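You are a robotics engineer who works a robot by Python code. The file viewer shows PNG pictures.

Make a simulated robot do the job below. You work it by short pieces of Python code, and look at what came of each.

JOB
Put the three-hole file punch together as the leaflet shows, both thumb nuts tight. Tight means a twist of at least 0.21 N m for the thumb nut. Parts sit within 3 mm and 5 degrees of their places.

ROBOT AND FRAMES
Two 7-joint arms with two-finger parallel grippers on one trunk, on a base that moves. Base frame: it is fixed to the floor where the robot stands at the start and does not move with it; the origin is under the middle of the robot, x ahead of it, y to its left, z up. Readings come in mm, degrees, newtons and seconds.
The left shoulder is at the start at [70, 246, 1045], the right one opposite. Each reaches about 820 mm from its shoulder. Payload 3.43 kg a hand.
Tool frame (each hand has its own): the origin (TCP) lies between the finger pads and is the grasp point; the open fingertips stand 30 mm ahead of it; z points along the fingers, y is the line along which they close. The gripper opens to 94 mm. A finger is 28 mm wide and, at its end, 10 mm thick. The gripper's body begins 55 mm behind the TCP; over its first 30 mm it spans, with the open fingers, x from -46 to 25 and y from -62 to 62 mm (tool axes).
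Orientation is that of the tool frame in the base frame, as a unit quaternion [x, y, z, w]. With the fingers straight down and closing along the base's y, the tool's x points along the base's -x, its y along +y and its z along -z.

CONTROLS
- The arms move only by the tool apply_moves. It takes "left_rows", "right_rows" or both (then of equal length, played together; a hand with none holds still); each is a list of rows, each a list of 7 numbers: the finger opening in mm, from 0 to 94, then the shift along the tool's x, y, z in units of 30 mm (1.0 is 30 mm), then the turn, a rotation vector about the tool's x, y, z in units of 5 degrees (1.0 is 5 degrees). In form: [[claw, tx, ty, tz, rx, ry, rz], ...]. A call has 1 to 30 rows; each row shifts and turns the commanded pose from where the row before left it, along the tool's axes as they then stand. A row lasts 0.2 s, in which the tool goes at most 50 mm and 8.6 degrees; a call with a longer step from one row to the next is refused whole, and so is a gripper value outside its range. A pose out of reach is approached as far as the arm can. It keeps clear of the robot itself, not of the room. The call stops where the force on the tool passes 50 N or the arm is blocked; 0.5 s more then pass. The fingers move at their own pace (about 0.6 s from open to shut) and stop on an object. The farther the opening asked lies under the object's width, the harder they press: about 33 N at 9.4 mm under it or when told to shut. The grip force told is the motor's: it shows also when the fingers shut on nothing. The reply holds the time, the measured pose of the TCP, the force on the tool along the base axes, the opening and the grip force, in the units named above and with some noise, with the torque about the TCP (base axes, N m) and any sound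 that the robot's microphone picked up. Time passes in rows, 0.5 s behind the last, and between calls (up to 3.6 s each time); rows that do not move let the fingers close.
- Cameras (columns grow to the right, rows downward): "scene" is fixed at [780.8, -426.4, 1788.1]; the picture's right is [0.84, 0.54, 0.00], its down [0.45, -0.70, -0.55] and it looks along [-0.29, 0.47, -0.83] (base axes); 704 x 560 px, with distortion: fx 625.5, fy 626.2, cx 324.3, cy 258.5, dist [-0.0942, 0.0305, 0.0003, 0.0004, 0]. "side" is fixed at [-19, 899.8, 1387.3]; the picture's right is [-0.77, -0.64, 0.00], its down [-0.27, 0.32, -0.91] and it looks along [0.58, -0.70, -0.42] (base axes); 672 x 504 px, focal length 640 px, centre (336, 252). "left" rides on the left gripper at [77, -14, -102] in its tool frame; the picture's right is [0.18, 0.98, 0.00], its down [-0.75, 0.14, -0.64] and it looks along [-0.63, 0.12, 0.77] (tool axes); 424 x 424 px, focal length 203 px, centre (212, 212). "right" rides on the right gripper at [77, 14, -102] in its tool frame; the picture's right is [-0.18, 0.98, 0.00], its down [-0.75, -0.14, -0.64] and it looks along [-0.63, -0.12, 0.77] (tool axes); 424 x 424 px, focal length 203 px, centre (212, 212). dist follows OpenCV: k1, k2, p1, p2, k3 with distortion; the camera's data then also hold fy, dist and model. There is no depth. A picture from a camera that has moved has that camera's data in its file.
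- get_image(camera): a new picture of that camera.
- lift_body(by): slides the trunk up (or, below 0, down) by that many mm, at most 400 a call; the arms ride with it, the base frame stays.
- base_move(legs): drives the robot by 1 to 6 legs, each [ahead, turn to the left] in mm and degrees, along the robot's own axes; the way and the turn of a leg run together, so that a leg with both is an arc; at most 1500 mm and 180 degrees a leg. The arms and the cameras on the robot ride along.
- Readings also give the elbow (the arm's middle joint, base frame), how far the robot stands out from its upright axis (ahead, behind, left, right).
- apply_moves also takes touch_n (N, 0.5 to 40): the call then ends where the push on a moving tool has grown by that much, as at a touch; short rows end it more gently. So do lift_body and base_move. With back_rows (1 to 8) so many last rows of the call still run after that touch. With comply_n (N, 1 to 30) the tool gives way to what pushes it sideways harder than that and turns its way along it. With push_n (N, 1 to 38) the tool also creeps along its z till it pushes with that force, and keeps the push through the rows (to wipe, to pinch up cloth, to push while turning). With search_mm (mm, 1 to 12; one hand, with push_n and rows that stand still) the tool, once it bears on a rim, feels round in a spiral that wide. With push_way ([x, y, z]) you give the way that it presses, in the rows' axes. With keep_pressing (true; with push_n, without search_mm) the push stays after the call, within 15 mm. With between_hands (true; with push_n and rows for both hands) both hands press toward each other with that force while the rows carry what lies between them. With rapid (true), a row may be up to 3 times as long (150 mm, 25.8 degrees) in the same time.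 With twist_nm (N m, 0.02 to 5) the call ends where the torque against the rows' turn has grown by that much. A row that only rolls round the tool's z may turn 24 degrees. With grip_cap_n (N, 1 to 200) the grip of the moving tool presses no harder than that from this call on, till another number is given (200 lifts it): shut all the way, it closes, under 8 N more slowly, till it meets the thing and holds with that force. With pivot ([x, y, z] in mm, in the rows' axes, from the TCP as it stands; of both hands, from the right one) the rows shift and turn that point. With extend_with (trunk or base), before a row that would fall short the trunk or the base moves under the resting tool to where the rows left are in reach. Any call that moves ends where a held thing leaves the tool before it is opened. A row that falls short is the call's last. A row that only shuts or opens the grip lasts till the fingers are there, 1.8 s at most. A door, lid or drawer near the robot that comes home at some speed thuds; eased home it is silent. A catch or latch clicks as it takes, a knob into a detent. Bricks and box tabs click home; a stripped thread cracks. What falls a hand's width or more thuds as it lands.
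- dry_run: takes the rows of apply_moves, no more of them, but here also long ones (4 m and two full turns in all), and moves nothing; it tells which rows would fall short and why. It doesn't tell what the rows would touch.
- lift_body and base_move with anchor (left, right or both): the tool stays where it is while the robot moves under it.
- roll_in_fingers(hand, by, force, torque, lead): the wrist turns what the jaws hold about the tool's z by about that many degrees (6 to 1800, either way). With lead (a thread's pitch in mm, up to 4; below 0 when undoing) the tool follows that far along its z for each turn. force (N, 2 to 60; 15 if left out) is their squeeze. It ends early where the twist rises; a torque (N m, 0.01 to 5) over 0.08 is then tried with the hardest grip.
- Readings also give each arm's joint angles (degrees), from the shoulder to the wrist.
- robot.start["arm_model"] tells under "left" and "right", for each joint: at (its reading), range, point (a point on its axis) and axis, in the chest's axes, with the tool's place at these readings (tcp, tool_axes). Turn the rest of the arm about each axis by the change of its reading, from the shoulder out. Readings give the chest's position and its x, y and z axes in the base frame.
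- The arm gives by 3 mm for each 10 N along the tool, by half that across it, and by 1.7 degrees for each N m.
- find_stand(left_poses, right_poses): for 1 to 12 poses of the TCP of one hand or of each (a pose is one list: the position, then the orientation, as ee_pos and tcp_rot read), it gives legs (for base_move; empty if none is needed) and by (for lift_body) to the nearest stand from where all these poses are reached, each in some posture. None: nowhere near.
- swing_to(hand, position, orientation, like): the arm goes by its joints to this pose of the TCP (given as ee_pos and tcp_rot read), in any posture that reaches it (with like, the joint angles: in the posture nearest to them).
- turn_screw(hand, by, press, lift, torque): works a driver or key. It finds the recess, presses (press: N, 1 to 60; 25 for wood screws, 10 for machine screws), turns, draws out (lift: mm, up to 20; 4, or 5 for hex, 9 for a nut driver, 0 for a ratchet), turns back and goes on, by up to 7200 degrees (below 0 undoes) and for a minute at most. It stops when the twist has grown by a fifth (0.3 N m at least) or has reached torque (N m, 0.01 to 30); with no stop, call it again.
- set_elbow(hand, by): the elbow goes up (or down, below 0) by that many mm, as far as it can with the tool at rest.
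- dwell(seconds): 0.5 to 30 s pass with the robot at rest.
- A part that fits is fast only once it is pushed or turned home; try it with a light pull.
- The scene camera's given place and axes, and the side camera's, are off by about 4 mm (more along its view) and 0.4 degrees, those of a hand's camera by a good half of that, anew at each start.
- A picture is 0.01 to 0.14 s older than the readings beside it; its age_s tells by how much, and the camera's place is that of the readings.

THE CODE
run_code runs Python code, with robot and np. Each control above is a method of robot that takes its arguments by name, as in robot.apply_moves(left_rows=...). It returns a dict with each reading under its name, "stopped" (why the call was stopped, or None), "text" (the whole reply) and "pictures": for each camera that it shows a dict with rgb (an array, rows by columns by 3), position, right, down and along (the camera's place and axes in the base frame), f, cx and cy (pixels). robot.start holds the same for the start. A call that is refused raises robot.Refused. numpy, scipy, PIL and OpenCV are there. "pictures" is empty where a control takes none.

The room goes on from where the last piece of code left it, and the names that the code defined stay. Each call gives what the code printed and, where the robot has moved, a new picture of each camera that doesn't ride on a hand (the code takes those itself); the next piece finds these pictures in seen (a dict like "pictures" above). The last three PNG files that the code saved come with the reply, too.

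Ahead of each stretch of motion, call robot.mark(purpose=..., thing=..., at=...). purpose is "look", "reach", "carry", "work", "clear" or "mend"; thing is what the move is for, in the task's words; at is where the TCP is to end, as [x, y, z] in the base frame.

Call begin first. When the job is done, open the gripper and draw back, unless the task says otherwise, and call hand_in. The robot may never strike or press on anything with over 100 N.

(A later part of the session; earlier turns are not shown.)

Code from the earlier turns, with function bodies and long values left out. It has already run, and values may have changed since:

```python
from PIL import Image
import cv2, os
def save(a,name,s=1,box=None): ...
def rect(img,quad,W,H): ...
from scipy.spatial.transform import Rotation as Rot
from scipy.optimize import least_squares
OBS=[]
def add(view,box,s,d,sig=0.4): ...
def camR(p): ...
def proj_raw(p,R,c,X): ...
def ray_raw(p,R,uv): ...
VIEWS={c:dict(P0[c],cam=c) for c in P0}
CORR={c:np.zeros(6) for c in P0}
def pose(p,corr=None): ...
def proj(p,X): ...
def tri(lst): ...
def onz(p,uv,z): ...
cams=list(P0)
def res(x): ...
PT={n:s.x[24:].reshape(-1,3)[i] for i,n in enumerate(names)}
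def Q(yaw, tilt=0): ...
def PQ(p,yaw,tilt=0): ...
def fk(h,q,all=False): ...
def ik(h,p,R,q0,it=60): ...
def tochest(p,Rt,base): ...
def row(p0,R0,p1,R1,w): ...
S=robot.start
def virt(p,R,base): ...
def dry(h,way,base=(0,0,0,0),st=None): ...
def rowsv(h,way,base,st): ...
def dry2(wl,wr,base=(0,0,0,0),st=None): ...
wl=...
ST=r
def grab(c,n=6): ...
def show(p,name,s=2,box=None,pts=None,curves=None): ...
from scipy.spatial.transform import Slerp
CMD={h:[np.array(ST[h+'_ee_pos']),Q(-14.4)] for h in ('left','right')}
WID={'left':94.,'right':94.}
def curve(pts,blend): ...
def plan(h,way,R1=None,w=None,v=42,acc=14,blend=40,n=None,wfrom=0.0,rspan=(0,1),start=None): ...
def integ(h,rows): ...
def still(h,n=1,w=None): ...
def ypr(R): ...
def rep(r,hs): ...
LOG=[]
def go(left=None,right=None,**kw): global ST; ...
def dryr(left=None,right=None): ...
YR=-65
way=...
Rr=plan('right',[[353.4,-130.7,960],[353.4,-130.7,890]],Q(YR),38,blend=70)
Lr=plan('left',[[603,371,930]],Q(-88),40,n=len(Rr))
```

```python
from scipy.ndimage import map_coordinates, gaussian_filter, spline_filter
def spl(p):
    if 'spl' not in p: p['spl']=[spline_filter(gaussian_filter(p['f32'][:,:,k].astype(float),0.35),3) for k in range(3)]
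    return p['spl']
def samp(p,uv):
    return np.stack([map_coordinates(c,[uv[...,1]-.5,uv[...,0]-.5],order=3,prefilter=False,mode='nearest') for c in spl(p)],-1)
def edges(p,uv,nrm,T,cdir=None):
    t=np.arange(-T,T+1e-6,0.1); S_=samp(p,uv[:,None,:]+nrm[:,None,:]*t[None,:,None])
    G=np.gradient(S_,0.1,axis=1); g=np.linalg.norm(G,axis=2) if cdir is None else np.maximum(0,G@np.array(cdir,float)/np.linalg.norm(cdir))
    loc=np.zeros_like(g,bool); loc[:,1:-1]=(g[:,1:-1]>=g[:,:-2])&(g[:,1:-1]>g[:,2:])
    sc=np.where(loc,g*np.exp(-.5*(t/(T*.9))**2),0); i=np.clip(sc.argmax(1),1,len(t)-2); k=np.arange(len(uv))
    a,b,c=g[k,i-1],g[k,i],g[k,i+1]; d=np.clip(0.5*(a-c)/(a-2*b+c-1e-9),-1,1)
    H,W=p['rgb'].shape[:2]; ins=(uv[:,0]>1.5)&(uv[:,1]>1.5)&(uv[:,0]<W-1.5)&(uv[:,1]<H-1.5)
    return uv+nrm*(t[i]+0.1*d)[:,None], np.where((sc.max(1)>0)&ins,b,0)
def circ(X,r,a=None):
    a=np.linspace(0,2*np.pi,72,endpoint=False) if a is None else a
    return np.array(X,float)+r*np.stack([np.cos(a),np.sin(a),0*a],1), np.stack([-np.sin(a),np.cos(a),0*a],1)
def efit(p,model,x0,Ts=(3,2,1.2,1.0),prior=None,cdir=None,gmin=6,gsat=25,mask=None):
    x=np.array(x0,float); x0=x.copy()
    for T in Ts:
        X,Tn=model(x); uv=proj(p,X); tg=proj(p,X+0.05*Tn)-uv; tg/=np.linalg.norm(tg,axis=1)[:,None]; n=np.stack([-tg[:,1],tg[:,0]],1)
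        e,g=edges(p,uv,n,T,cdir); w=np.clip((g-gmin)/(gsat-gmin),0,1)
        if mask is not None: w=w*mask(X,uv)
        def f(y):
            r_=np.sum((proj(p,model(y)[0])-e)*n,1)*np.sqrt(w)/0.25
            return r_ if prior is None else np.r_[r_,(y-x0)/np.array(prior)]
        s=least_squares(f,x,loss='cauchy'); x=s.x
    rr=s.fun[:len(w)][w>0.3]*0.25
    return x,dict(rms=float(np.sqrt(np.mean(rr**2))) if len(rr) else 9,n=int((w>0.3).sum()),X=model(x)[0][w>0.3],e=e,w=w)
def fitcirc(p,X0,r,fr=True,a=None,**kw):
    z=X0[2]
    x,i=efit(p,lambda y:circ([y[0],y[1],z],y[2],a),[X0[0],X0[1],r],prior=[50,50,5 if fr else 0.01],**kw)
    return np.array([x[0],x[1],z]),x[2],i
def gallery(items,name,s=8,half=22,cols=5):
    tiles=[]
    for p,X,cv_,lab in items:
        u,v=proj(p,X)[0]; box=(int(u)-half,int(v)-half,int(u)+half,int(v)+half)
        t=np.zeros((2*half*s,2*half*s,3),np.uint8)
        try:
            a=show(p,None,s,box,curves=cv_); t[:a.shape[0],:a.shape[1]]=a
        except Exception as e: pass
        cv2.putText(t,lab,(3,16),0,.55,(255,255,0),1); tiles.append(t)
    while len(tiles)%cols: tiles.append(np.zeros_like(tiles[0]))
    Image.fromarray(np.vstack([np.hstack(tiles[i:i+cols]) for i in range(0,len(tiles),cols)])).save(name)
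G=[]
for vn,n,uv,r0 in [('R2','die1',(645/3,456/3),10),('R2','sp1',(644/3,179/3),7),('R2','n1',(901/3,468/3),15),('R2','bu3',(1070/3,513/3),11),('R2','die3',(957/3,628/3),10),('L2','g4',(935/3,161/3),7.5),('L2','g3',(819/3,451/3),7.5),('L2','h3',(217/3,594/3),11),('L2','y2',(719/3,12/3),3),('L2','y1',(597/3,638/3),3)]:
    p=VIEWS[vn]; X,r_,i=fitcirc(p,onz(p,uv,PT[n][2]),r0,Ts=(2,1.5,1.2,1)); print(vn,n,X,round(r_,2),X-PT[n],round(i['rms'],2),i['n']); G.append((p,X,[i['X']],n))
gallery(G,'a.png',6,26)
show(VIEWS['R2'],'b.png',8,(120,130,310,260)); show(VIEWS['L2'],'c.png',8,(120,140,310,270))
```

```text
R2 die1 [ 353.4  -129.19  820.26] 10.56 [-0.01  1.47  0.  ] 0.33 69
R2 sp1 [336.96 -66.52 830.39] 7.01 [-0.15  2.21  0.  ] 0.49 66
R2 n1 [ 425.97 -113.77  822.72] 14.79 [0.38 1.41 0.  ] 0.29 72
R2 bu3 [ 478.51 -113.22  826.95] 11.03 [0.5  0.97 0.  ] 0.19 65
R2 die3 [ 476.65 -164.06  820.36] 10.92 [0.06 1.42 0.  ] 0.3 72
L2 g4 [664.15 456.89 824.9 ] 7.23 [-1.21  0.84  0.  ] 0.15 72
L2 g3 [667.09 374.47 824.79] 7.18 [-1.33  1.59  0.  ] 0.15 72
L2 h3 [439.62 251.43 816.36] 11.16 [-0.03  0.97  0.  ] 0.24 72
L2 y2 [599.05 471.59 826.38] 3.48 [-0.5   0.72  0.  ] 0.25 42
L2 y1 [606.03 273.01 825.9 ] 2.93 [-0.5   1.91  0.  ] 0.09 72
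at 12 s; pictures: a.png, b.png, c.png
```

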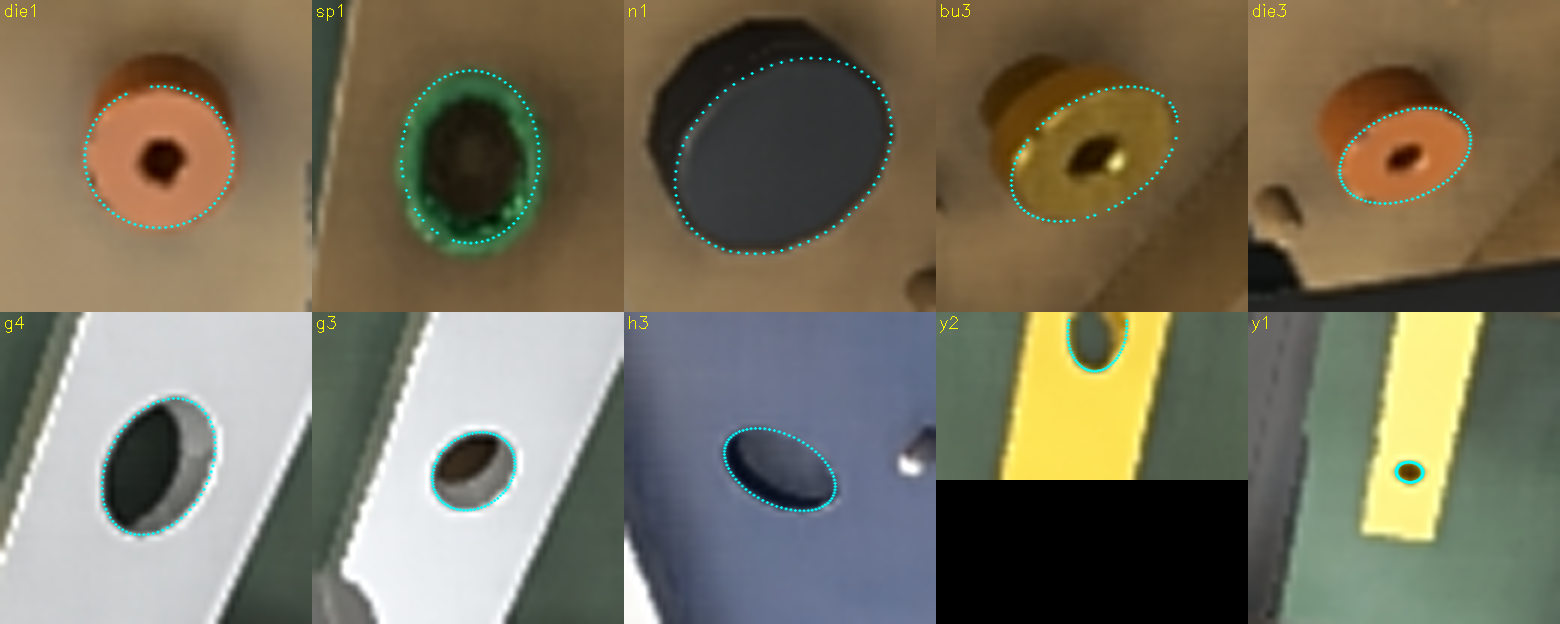

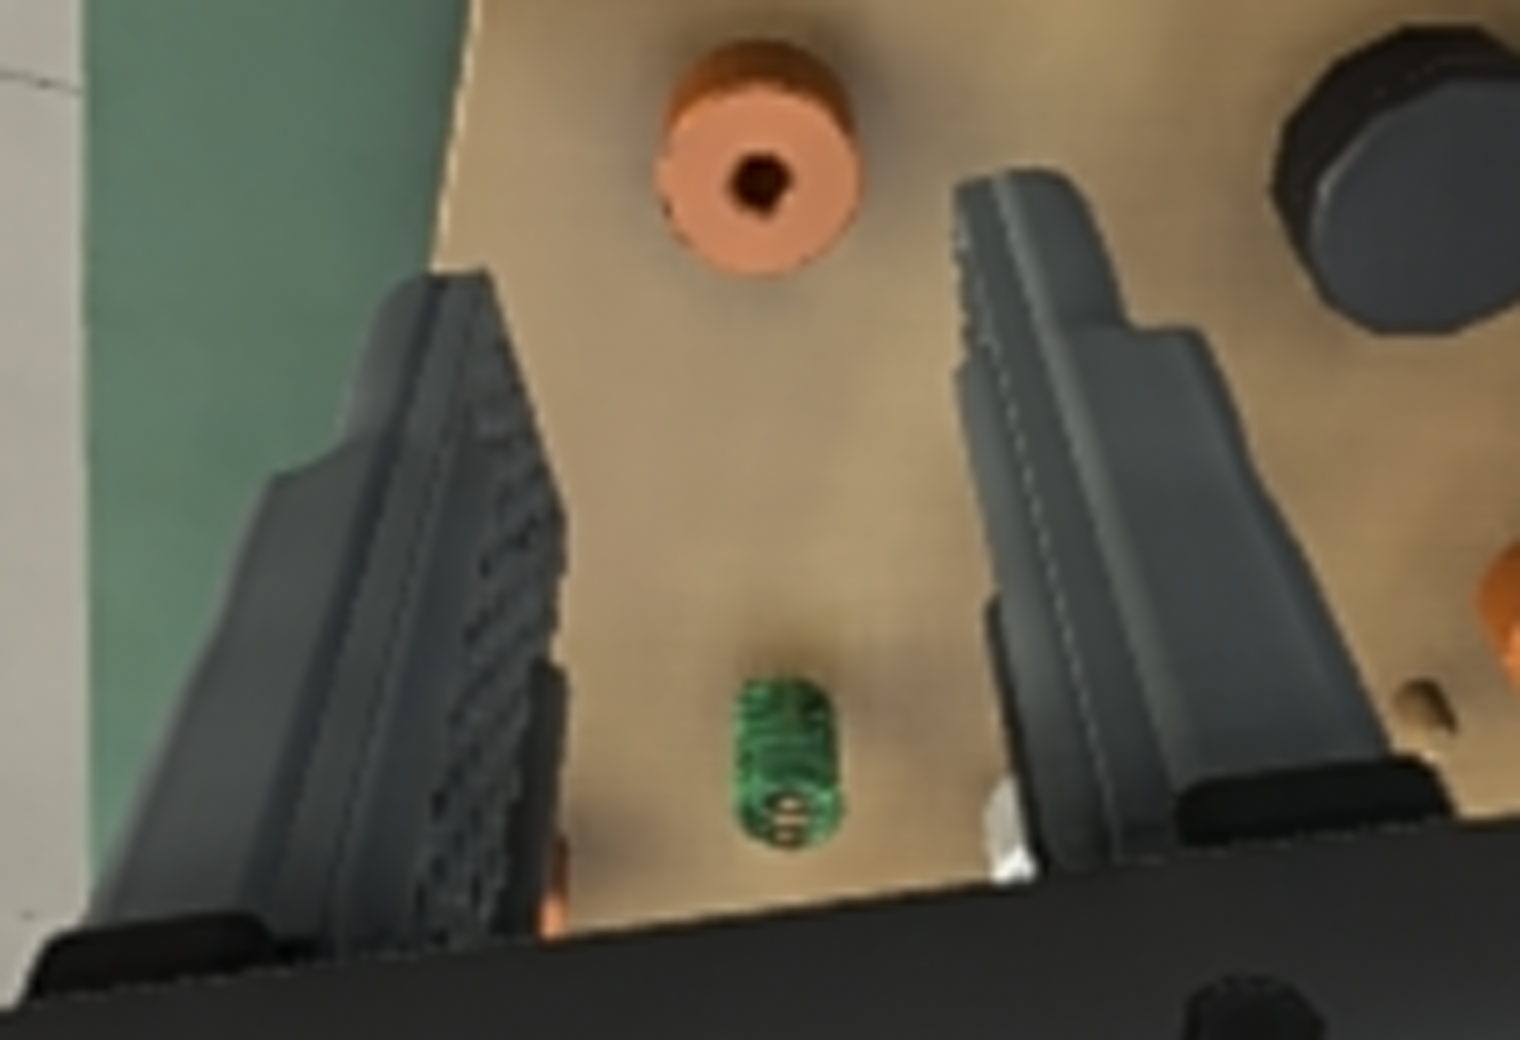

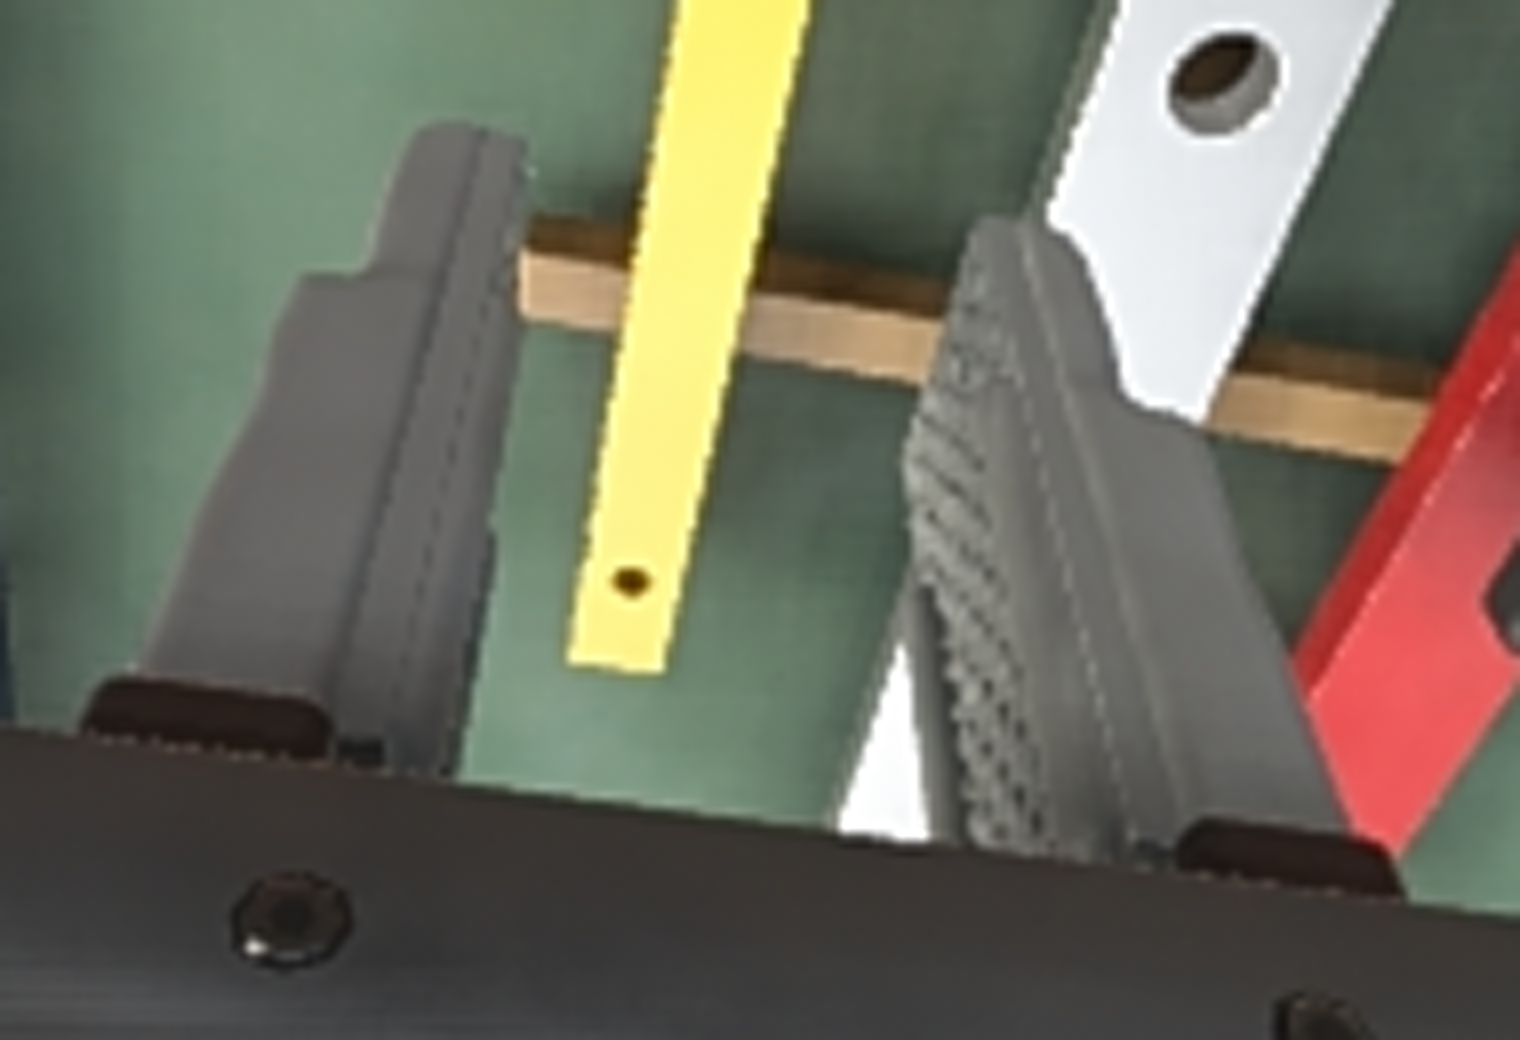

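```python
def mount(p,st,h):
    Rt=Rot.from_quat(st[h+'_tcp_rot']); return Rt.inv().apply(np.array(p['position'])-st[h+'_ee_pos']), (Rt.inv()*Rot.from_matrix(camR(p)))
for h,vn in (('right','R2'),('left','L2')):
    for p,st in ((VIEWS[h],S),(VIEWS[vn],ST)):
        t,Rm=mount(p,st,h); print(h,t,np.degrees(Rm.as_rotvec()))
a=np.hstack([show(VIEWS['R1'],None,14,(118,160,168,220)),show(VIEWS['R1'],None,14,(268,135,318,195))]); Image.fromarray(a).save('a.png')
a=np.hstack([show(VIEWS['L1'],None,14,(110,138,160,198)),show(VIEWS['L1'],None,14,(255,160,305,220))]); Image.fromarray(a).save('b.png')
```

```text
right [  76.73   14.15 -103.2 ] [-28.89 -34.98  95.97]
right [  75.9    14.6  -101.72] [-29.04 -34.8   96.17]
left [  76.8   -15.   -101.55] [-33.35 -27.61  75.92]
left [  75.98  -14.25 -100.64] [-33.21 -27.5   75.78]
at 12 s; pictures: a.png, b.png
```

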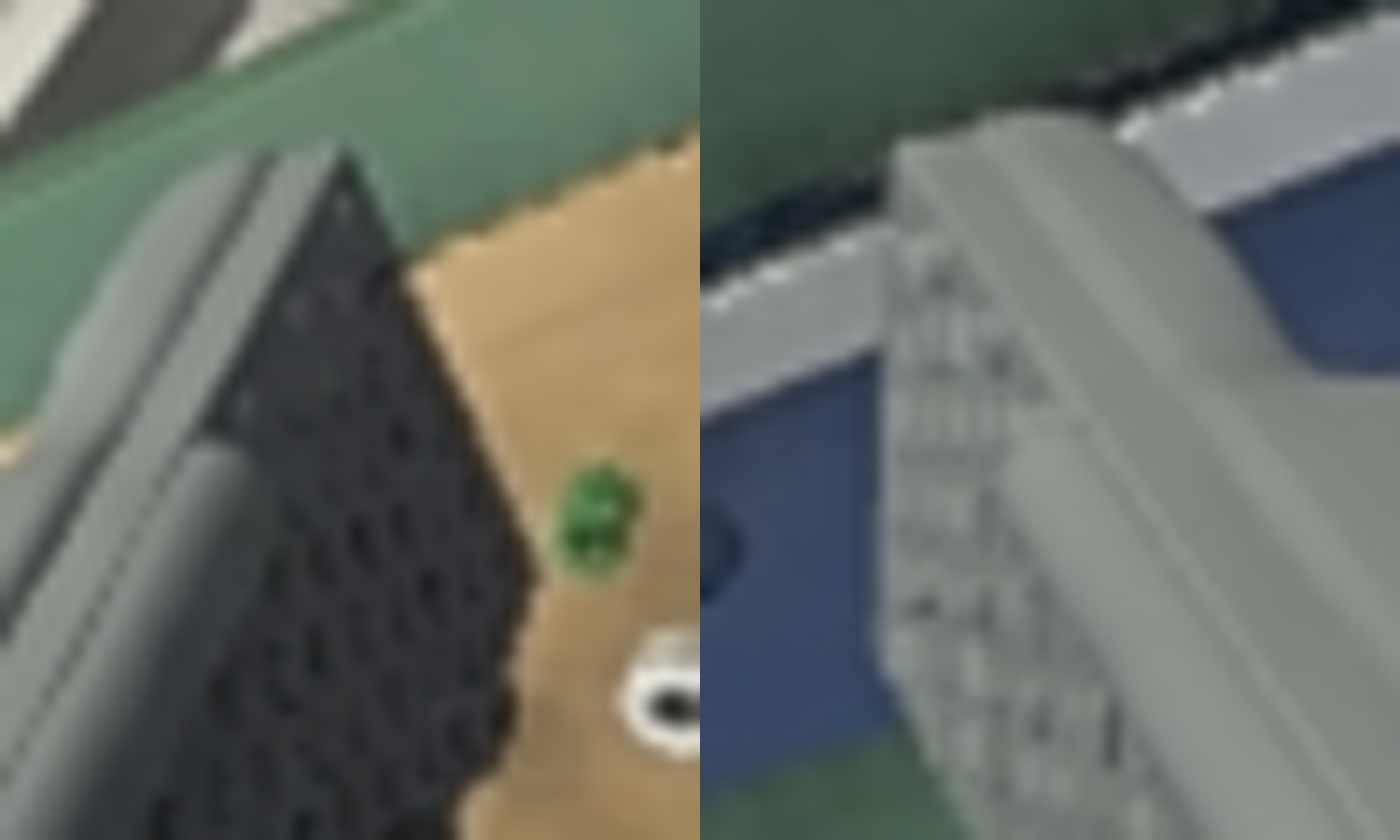

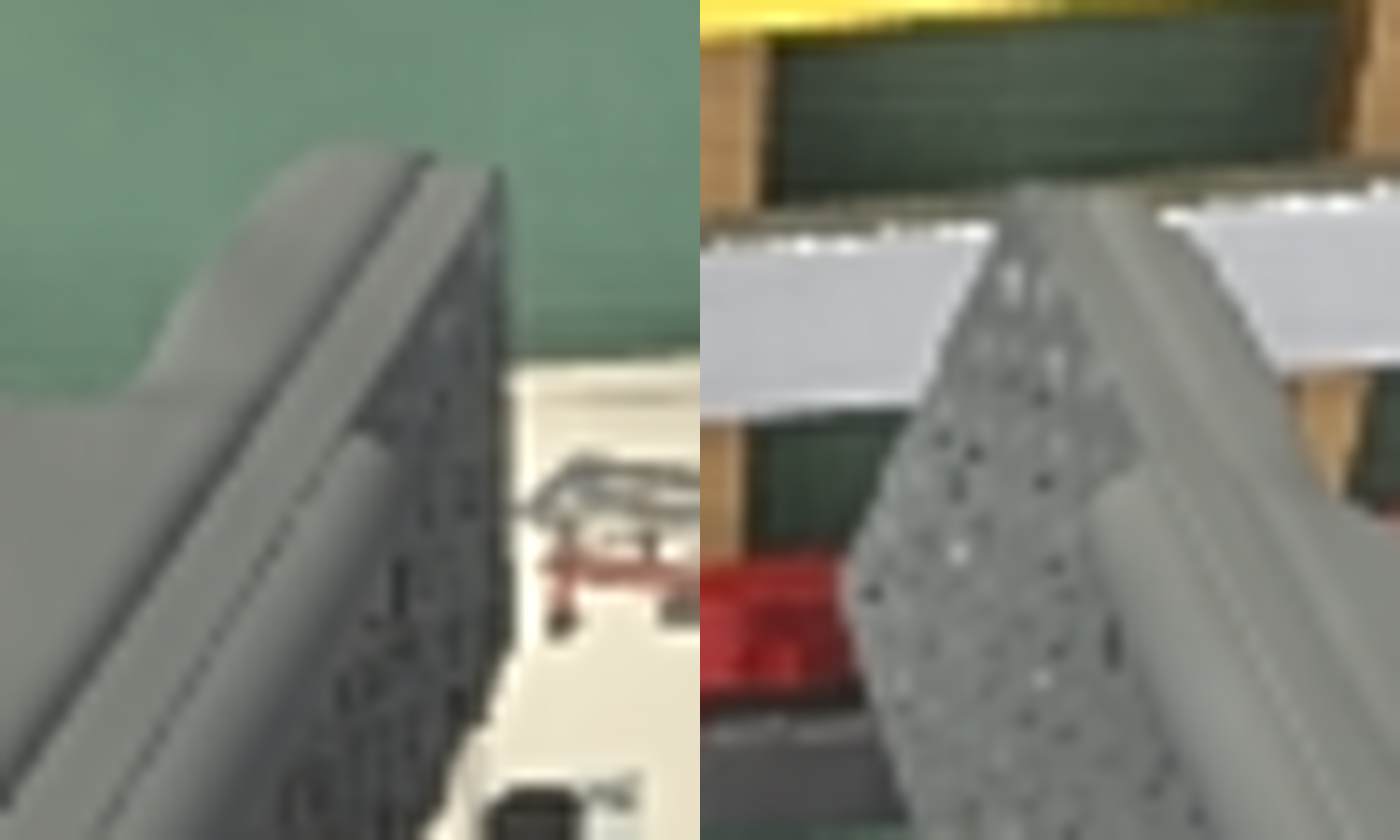

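```python
MS={'left':[],'right':[]}
for h,vn in (('right','R2'),('left','L2')):
    MS[h]+=[mount(VIEWS[h],S,h),mount(VIEWS[vn],ST,h)]
def nom(h):
    t=np.mean([m[0]*[1,1 if k==h else -1,1] for k in MS for m in MS[k]],0)
    return t,Rot.concatenate([m[1] for m in MS[h]]).mean()
FING={'right':[(94.1,1,-1,142.5,170.2),(94.1,-1,-1,156.6,201.3),(94.1,1,1,281.7,145.4),(94.1,-1,1,280.6,181.8),(38.1,1,-1,180.9,163.5),(38.1,1,1,239.1,153.4),(38.1,-1,-1,190.9,194.6)],
      'left':[(94.2,1,-1,145.9,150.0),(94.2,-1,-1,146.6,184.4),(94.2,1,1,277.5,172.9),(94.2,-1,1,264.9,201.8),(39.8,1,-1,186,157.3),(39.8,1,1,241.9,166.9),(39.8,-1,1,232.9,198.1)]}
RAD=dict(die1=10.9,die2=10.9,die3=10.9,bu1=11,bu2=11,bu3=11,w1=13,w2=13,n1=14.8,n2=14.8,h1=11.2,h2=11.2,h3=11.2,g2=7.2,g3=7.2,g4=7.2,g1=6.4,g5=6.4,r1=11,r2=11,pn1=10,pn2=10,pn3=10)
def refit(vn,ns,Ts=(2,1.5,1.2,1),G=None,sig=0.15):
    global OBS
    p=VIEWS[vn]
    for n in ns:
        old=[o for o in OBS if o[0]==vn and o[1]==n]
        X0=onz(p,old[0][2:4],PT[n][2]) if old else PT[n]
        X,r_,i=fitcirc(p,X0,RAD[n],Ts=Ts); uv=proj(p,X)[0]
        ok=i['n']>45 and i['rms']<0.45 and abs(r_-RAD[n])<1.0
        if G is not None: G.append((p,X,[i['X']],f"{vn} {n} {r_:.1f} {'' if ok else 'BAD'}"))
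        if ok: OBS=[o for o in OBS if not(o[0]==vn and o[1]==n)]+[(vn,n,uv[0],uv[1],sig)]
G=[]
refit('R2',['die1','n1','bu3','die3'],Ts=(3,2,1.2,1),G=G); refit('L2',['g4','g3','h3'],Ts=(3,2,1.2,1),G=G)
refit('L1',['h1','h2','h3','n1','bu3','die3','pn1','pn2','g1','g2','g4','g5'],G=G,Ts=(1.5,1,1))
refit('left',['h1','h2','h3','n1','bu3','die3','w1','w2','pn1','pn2','pn3'],G=G,Ts=(1.5,1,1))
gallery(G,'a.png',6,18,7); G=[]
refit('scene',['h1','h2','h3','n1','n2','bu1','bu2','bu3','die1','die2','die3','w1','w2','pn1','pn2','pn3','g2','g3','g4','g5','r2'],G=G,Ts=(1.2,1,.8),sig=.2)
refit('side',['h1','h2','h3','w1','w2','g1','g2','g3','g4','g5','r1','r2'],G=G,Ts=(1.2,1,.8),sig=.2)
gallery(G,'b.png',9,12,7)
add('R2',(0,0),3,dict(t_np=(594,33),sp1=(644,181)),.5)
add('L2',(120,140),8,dict(y1=(631,581)),.2); add('L2',(0,0),3,dict(y2=(718,11),p2=(282,592),b_fp=(324,379)),.5)
show(VIEWS['R1'],'c.png',6,(145,100,424,255))
```

```text
at 12 s; pictures: a.png, b.png, c.png
```

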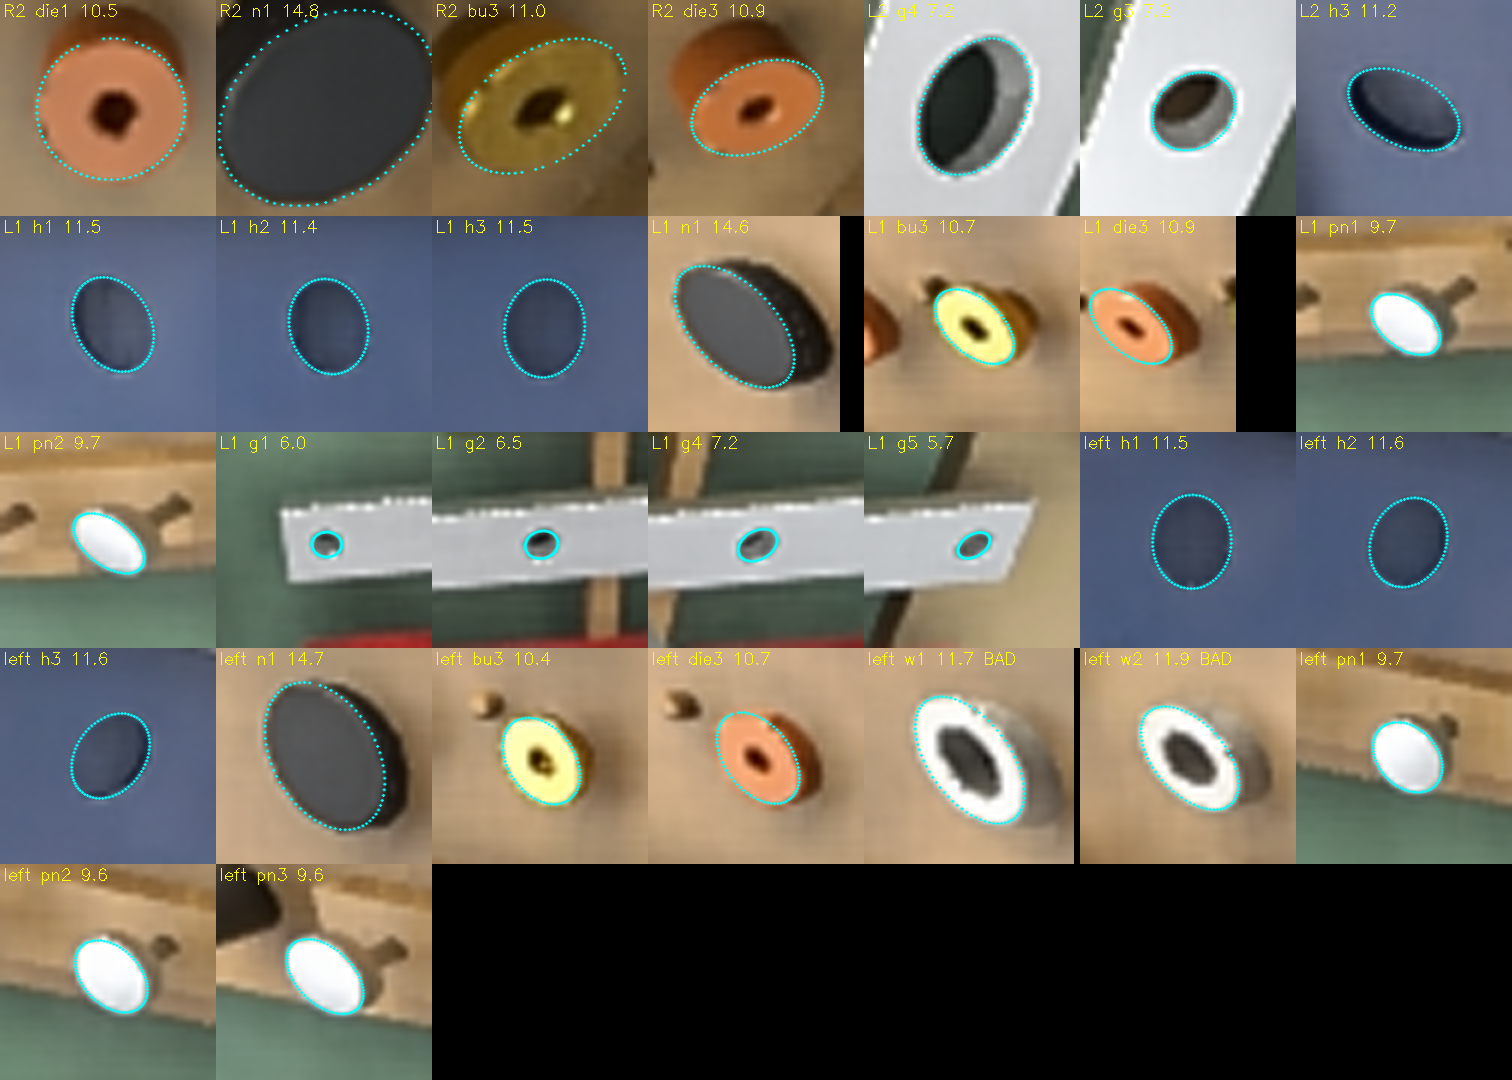

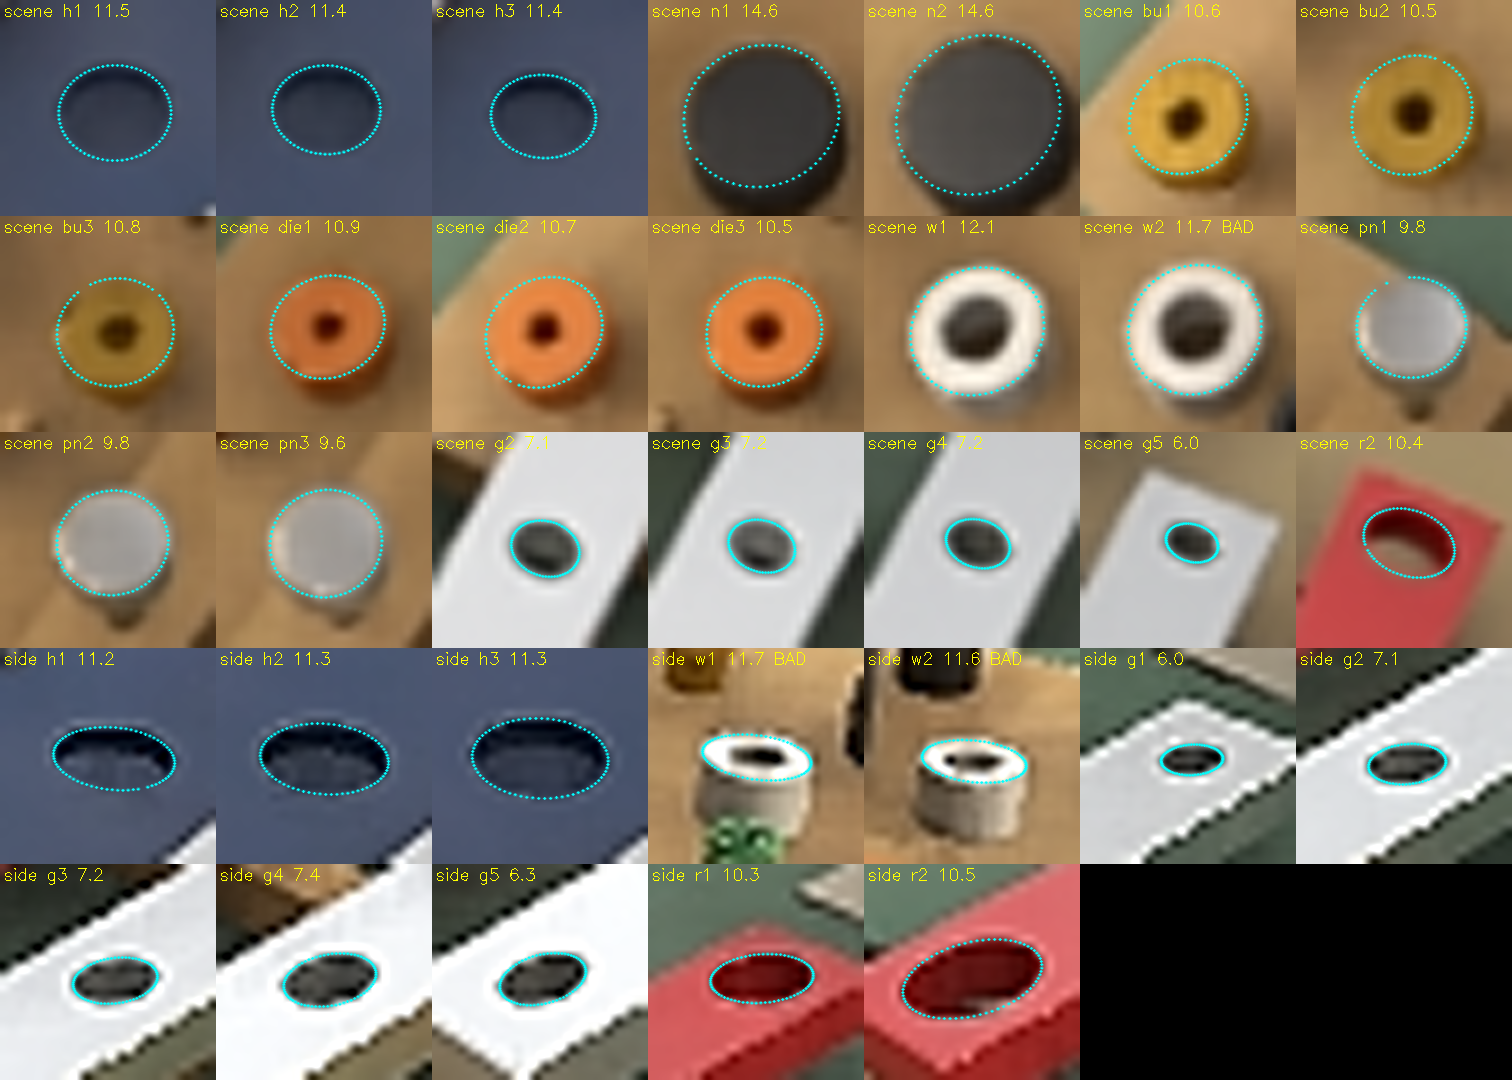

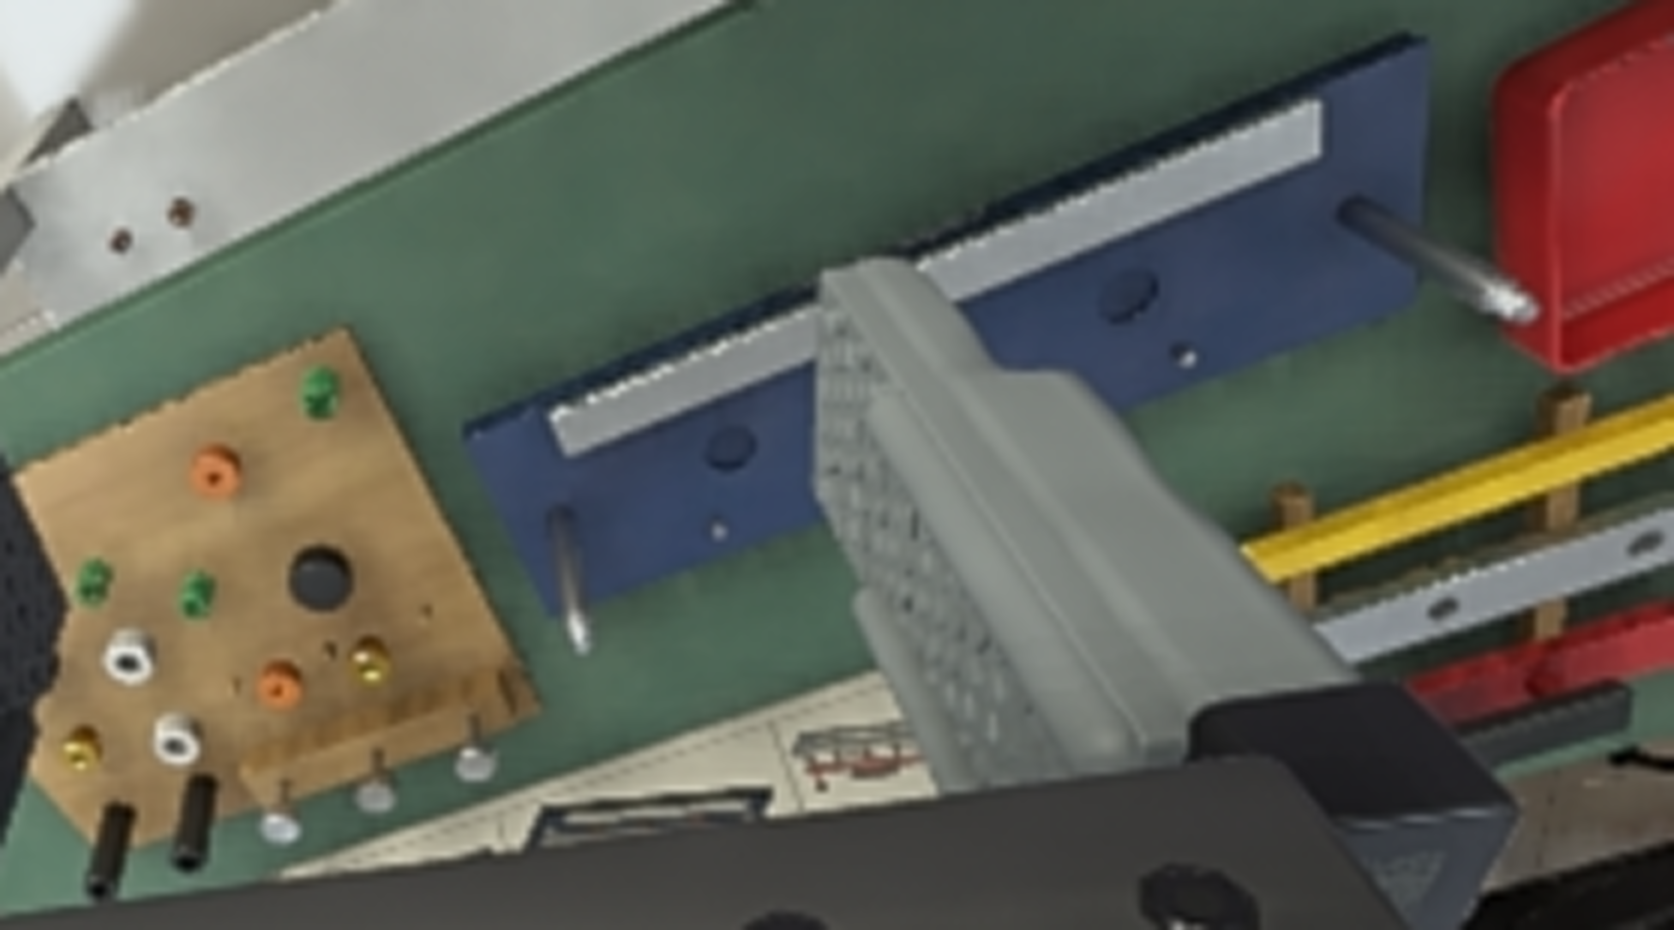

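```python
add('R1',(145,100),6,dict(die1=(215,477),die3=(279,689),w1=(127,663),w2=(175,746),n1=(322,582),h1=(730,448),h3=(1129,294),p1=(718,530),p2=(1187,357),post1=(582,645),post2=(1527,309),t_np=(344,326),t_fp=(542,711),s_np=(1321,98),s_fp=(1322,155),g3=(1443,608),g4=(1646,543),pn1=(476,766),pn2=(377,797),pn3=(280,828)),.35)
add('L1',(0,0),3,dict(post1=(161,270),post2=(876,213),p1=(380,300),p2=(710,275),y1=(713,482),y2=(995,456),b_nm=(169,123),b_fm=(262,344),b_np=(889,58),b_fp=(853,301)),.5)
RAD.update(h1=11.45,h2=11.45,h3=11.45,w1=11.9,w2=11.9,r1=10.5,r2=10.5,g1=6.2,g5=6.2,pn1=9.8,pn2=9.8,pn3=9.8)
refit('left',['w1','w2'],Ts=(1.5,1,1)); refit('scene',['w1','w2'],Ts=(1.2,1,.8),sig=.2)
def pose(p,corr=None,dev=None):
    k=CORR[p['cam']] if corr is None else corr
    d=p.get('dev',np.zeros(6)) if dev is None else dev
    if 'R0' not in p: p['R0']=camR(p)
    R=Rot.from_rotvec(np.radians(d[3:])).as_matrix()@p['R0']
    return R@Rot.from_rotvec(np.radians(k[3:])).as_matrix(), np.array(p['position'])+d[:3]+R@k[:3]
def toolcam(h,k=None):
    k=CORR[h] if k is None else k; t,Rm=nom(h); Rm=Rm.as_matrix()
    return Rm@Rot.from_rotvec(np.radians(k[3:])).as_matrix(), t+Rm@k[:3]
ZG=[['b_nm','b_fm','b_np','b_fp','h1','h2','h3'],['t_nm','t_np','t_fp','t_fm'],['die1','die2','die3'],['bu1','bu2','bu3'],['g1','g2','g3','g4','g5'],['post1','post2'],['n1','n2'],['w1','w2'],['pn1','pn2','pn3'],['y1','y2'],['r1','r2'],['p1','p2']]
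FP=np.array([13.,30.,0.])
def BA(sp=0.4,sr=0.08,verbose=True):
    global FP
    vs=[v for v in VIEWS if any(o[0]==v for o in OBS)]; hv=[v for v in vs if VIEWS[v]['cam'] in ('left','right')]
    ns=sorted({o[1] for o in OBS}); ns=[n for n in ns if sum(o[1]==n for o in OBS)>1]
    for n in ns:
        if n not in PT: PT[n]=tri([(VIEWS[o[0]],o[2:4]) for o in OBS if o[1]==n])
    pre={v:([ns.index(o[1]) for o in OBS if o[0]==v and o[1] in ns],np.array([o[2:5] for o in OBS if o[0]==v and o[1] in ns])) for v in vs}
    N={h:(nom(h)[0],nom(h)[1].as_matrix()) for h in FING}
    o1=24+6*len(hv); o2=o1+3
    def res(x):
        X=x[o2:].reshape(-1,3); out=[]; K={c:x[6*i:6*i+6] for i,c in enumerate(cams)}; fp=x[o1:o2]
        for v in vs:
            p=VIEWS[v]; d=x[24+6*hv.index(v):30+6*hv.index(v)] if v in hv else np.zeros(6)
            R,c=pose(p,K[p['cam']],d); ii,ob=pre[v]
            if len(ii): out.append(((proj_raw(p,R,c,X[ii])-ob[:,:2])/ob[:,2:]).ravel())
            if v in hv: out.append(d/np.array([sp]*3+[sr]*3))
        for i,c in enumerate(cams): out.append(K[c]/(np.array([2.5,2.5,4,.25,.25,.25]) if i<2 else np.array([1.5,1.5,2.5,.2,.2,.2])))
        for h in FING:
            t,Rm=N[h]; k=K[h]; F=np.array(FING[h]); Xf=np.stack([F[:,1]*fp[0],F[:,2]*(F[:,0]/2+fp[2]),0*F[:,0]+fp[1]],1)
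            out.append(((proj_raw(VIEWS[h],Rm@Rot.from_rotvec(np.radians(k[3:])).as_matrix(),t+Rm@k[:3],Xf)-F[:,3:])/0.5).ravel())
        out.append((fp-[13.5,30,0])/[1,1,.7])
        for g in ZG:
            z=np.array([X[ns.index(n),2] for n in g if n in ns])
            if len(z)>1: out.append((z-z.mean())/0.15)
        return np.concatenate(out)
    x0=np.r_[np.concatenate([CORR[c] for c in cams]),np.concatenate([VIEWS[v].get('dev',np.zeros(6)) for v in hv]),FP,np.concatenate([PT[n] for n in ns])]
    s=least_squares(res,x0,loss='soft_l1',max_nfev=40); x=s.x
    for i,c in enumerate(cams): CORR[c]=x[6*i:6*i+6]
    for i,v in enumerate(hv): VIEWS[v]['dev']=x[24+6*i:30+6*i]
    FP=x[o1:o2]
    for i,n in enumerate(ns): PT[n]=x[o2+3*i:o2+3*i+3]
    if verbose:
        print('cost',s.cost,len(s.fun),'FP',FP)
        for c in cams: print(c,CORR[c])
        for v in hv: print(v,VIEWS[v]['dev'])
        for h in FING: print(h,'cam in tool',toolcam(h)[1])
    return s
s=BA(); s=BA(0.05,0.01); s=BA()
for n in PT: print(n,PT[n],end='; ')
```

```text
cost 66.50139434298876 555 FP [13.68 29.96  0.41]
scene [ 0.54 -1.92 -1.22  0.06 -0.24  0.22]
side [ 0.34  5.44 -0.64 -0.06  0.23  0.24]
left [ 0.72  0.18 -1.61  0.09  0.05 -0.04]
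right [-0.83  0.52  6.2  -0.05 -0.03  0.1 ]
left [ 0.02  0.08 -0.26 -0.03  0.02  0.01]
right [-0.04  0.2  -0.14  0.11  0.05  0.01]
L1 [ 0.04  0.01 -0.08 -0.   -0.01  0.04]
R1 [ 0.01 -0.16  0.27 -0.05 -0.07 -0.01]
L2 [ 0.03  0.05  0.4  -0.01 -0.02 -0.01]
R2 [-0.03 -0.24 -0.06 -0.01  0.03 -0.02]
right cam in tool [ 72.2   12.88 -97.36]
left cam in tool [  77.37  -13.95 -103.13]
cost 89.44880206580731 555 FP [13.64 29.86  0.3 ]
scene [ 1.42 -1.85 -1.14  0.06 -0.28  0.16]
side [ 0.98  6.53 -0.09 -0.01  0.19  0.23]
left [ 0.65  0.09 -1.31  0.09  0.09 -0.1 ]
right [-0.97  0.53  6.62 -0.07  0.04  0.12]
left [-0.01 -0.01 -0.01 -0.01  0.   -0.  ]
right [-0.02  0.03 -0.01  0.02  0.02  0.01]
L1 [ 0.02  0.01 -0.01  0.   -0.01  0.01]
R1 [ 0.01 -0.03  0.01 -0.06 -0.01 -0.01]
L2 [-0.    0.01  0.02  0.    0.   -0.  ]
R2 [ 0.   -0.02  0.   -0.   -0.   -0.  ]
right cam in tool [ 71.96  12.69 -97.04]
left cam in tool [  77.23  -14.   -102.84]
cost 66.50139434095843 555 FP [13.68 29.96  0.41]
scene [ 0.54 -1.92 -1.22  0.06 -0.24  0.22]
side [ 0.34  5.44 -0.64 -0.06  0.23  0.24]
left [ 0.72  0.18 -1.61  0.09  0.05 -0.04]
right [-0.83  0.52  6.2  -0.05 -0.03  0.1 ]
left [ 0.02  0.08 -0.26 -0.03  0.02  0.01]
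right [-0.04  0.2  -0.14  0.11  0.05  0.01]
L1 [ 0.04  0.01 -0.08 -0.   -0.01  0.04]
R1 [ 0.01 -0.16  0.27 -0.05 -0.07 -0.01]
L2 [ 0.03  0.05  0.4  -0.01 -0.02 -0.01]
R2 [-0.03 -0.24 -0.06 -0.01  0.03 -0.02]
right cam in tool [ 72.2   12.88 -97.36]
left cam in tool [  77.37  -13.95 -103.13]
b_fm [494.92 -21.61 815.57]; b_fp [494.75 357.53 815.52]; b_nm [385.24 -21.49 815.53]; b_np [384.42 357.99 815.56]; bu1 [ 343.63 -306.69  826.67]; bu2 [ 467.3  -282.22  826.66]; bu3 [ 477.92 -113.8   826.67]; die1 [ 352.9  -130.15  819.57]; die2 [ 343.2 -255.   819.6]; die3 [ 476.4  -165.07  819.62]; g1 [673.95 209.24 823.66]; g2 [671.04 291.27 823.69]; g3 [668.2  374.19 823.68]; g4 [665.29 457.22 823.69]; g5 [662.58 539.18 823.67]; g_fp [677.81 556.49 824.3 ]; g_np [644.67 554.82 823.66]; h1 [439.55  84.89 815.58]; h2 [439.53 167.95 815.63]; h3 [439.54 251.1  815.62]; n1 [ 425.3  -114.37  822.67]; n2 [ 411.   -276.64  822.69]; p1 [473.39  67.92 825.98]; p2 [473.49 267.77 825.96]; pn1 [530.18 -79.64 862.54]; pn2 [ 529.64 -134.71  862.53]; pn3 [ 528.87 -189.78  862.51]; post1 [440.17   2.63 912.52]; post2 [439.29 333.14 912.56]; r1 [748.83 211.72 823.77]; r2 [737.29 541.56 823.76]; r_fp [753.67 558.74 823.41]; r_np [719.54 556.82 822.78]; s_fm [407.46  18.42 823.1 ]; s_fp [407.09 317.89 823.92]; s_nm [385.73  18.1  823.66]; s_np [385.62 317.47 823.94]; sl1 [ 527.88 -244.12  866.1 ]; sl2 [ 527.31 -298.71  866.38]; sp1 [336.8  -68.   829.79]; sp2 [ 406.61 -172.21  829.16]; sp3 [ 379.18 -213.34  828.84]; t_fp [560.19 -49.77 805.34]; t_nm [ 317.14 -326.94  805.38]; t_np [320.75 -47.57 805.36]; w1 [ 426.77 -224.26  821.41]; w2 [ 486.22 -233.35  821.41]; y1 [606.49 272.25 825.03]; y2 [599.44 471.72 825.09];
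at 12 s; pictures: none, as the robot has not moved
```

```python
def toolpose(p):
    R,c=pose(p); Rm,t=toolcam(p['cam']); Rt=R@Rm.T
    return c-Rt@t, Rot.from_matrix(Rt)
NV=[0]
def sync(h,n=5,name=None):
    p=grab(h,n); NV[0]+=1; name=name or f'{h[0]}{NV[0]}'; VIEWS[name]=p; p['name']=name
    t,R=toolpose(p); print(name,'true',t,ypr(R),'cmd was',CMD[h][0],ypr(CMD[h][1]),'diff',t-CMD[h][0])
    CMD[h]=[t,R]; p['w']=ST[h+'_width']; return p
p=sync('right'); sync('left')
X,r_,i=fitcirc(p,PT['die1'],10.8); print(X,r_)
ZT=805.4
rows=plan('right',[[X[0],X[1],PT['die1'][2]-6.5+30]],Q(YR),v=20,acc=9)
rows+=still('right',1)+still('right',1,0)
robot.mark(purpose='reach',thing='first die',at=[353,-130,843])
r=go(right=rows,grip_cap_n=20)
p=sync('right'); show(p,'a.png',6,(130,100,300,260))
```

```text
r1 true [ 351.72 -130.19  888.71] [-65.15  -0.07  -0.23] cmd was [ 353.4 -130.7  890. ] [-65.   0.   0.] diff [-1.68  0.51 -1.29]
l2 true [601.98 369.77 929.26] [-87.98  -0.28  -0.02] cmd was [603. 371. 930.] [-88.   0.   0.] diff [-1.02 -1.23 -0.74]
[ 353.01 -129.86  819.57] 10.596149753818445
t 14.3 stopped: None {}
  right pos [353.8, -129.9, 844.0] cmd [ 353.01 -129.86  843.07] yaw/tilt [-64.99  -0.01   0.41] F [0.0, 0.1, 0.4] T [-0.02, 0.03, -0.04] w 20.7 g 18.1 q [ 107.   71.   69.  119.   62.  101. -114.]
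  text: ["right joints allow a turn about the tool's z of: [290.0, -60.0]"]
r3 true [ 353.8  -130.25  844.88] [-65.09  -0.23   0.28] cmd was [ 353.01 -129.86  843.07] [-65.   0.   0.] diff [ 0.79 -0.4   1.81]
at 14 s; pictures: scene, side, a.png
```

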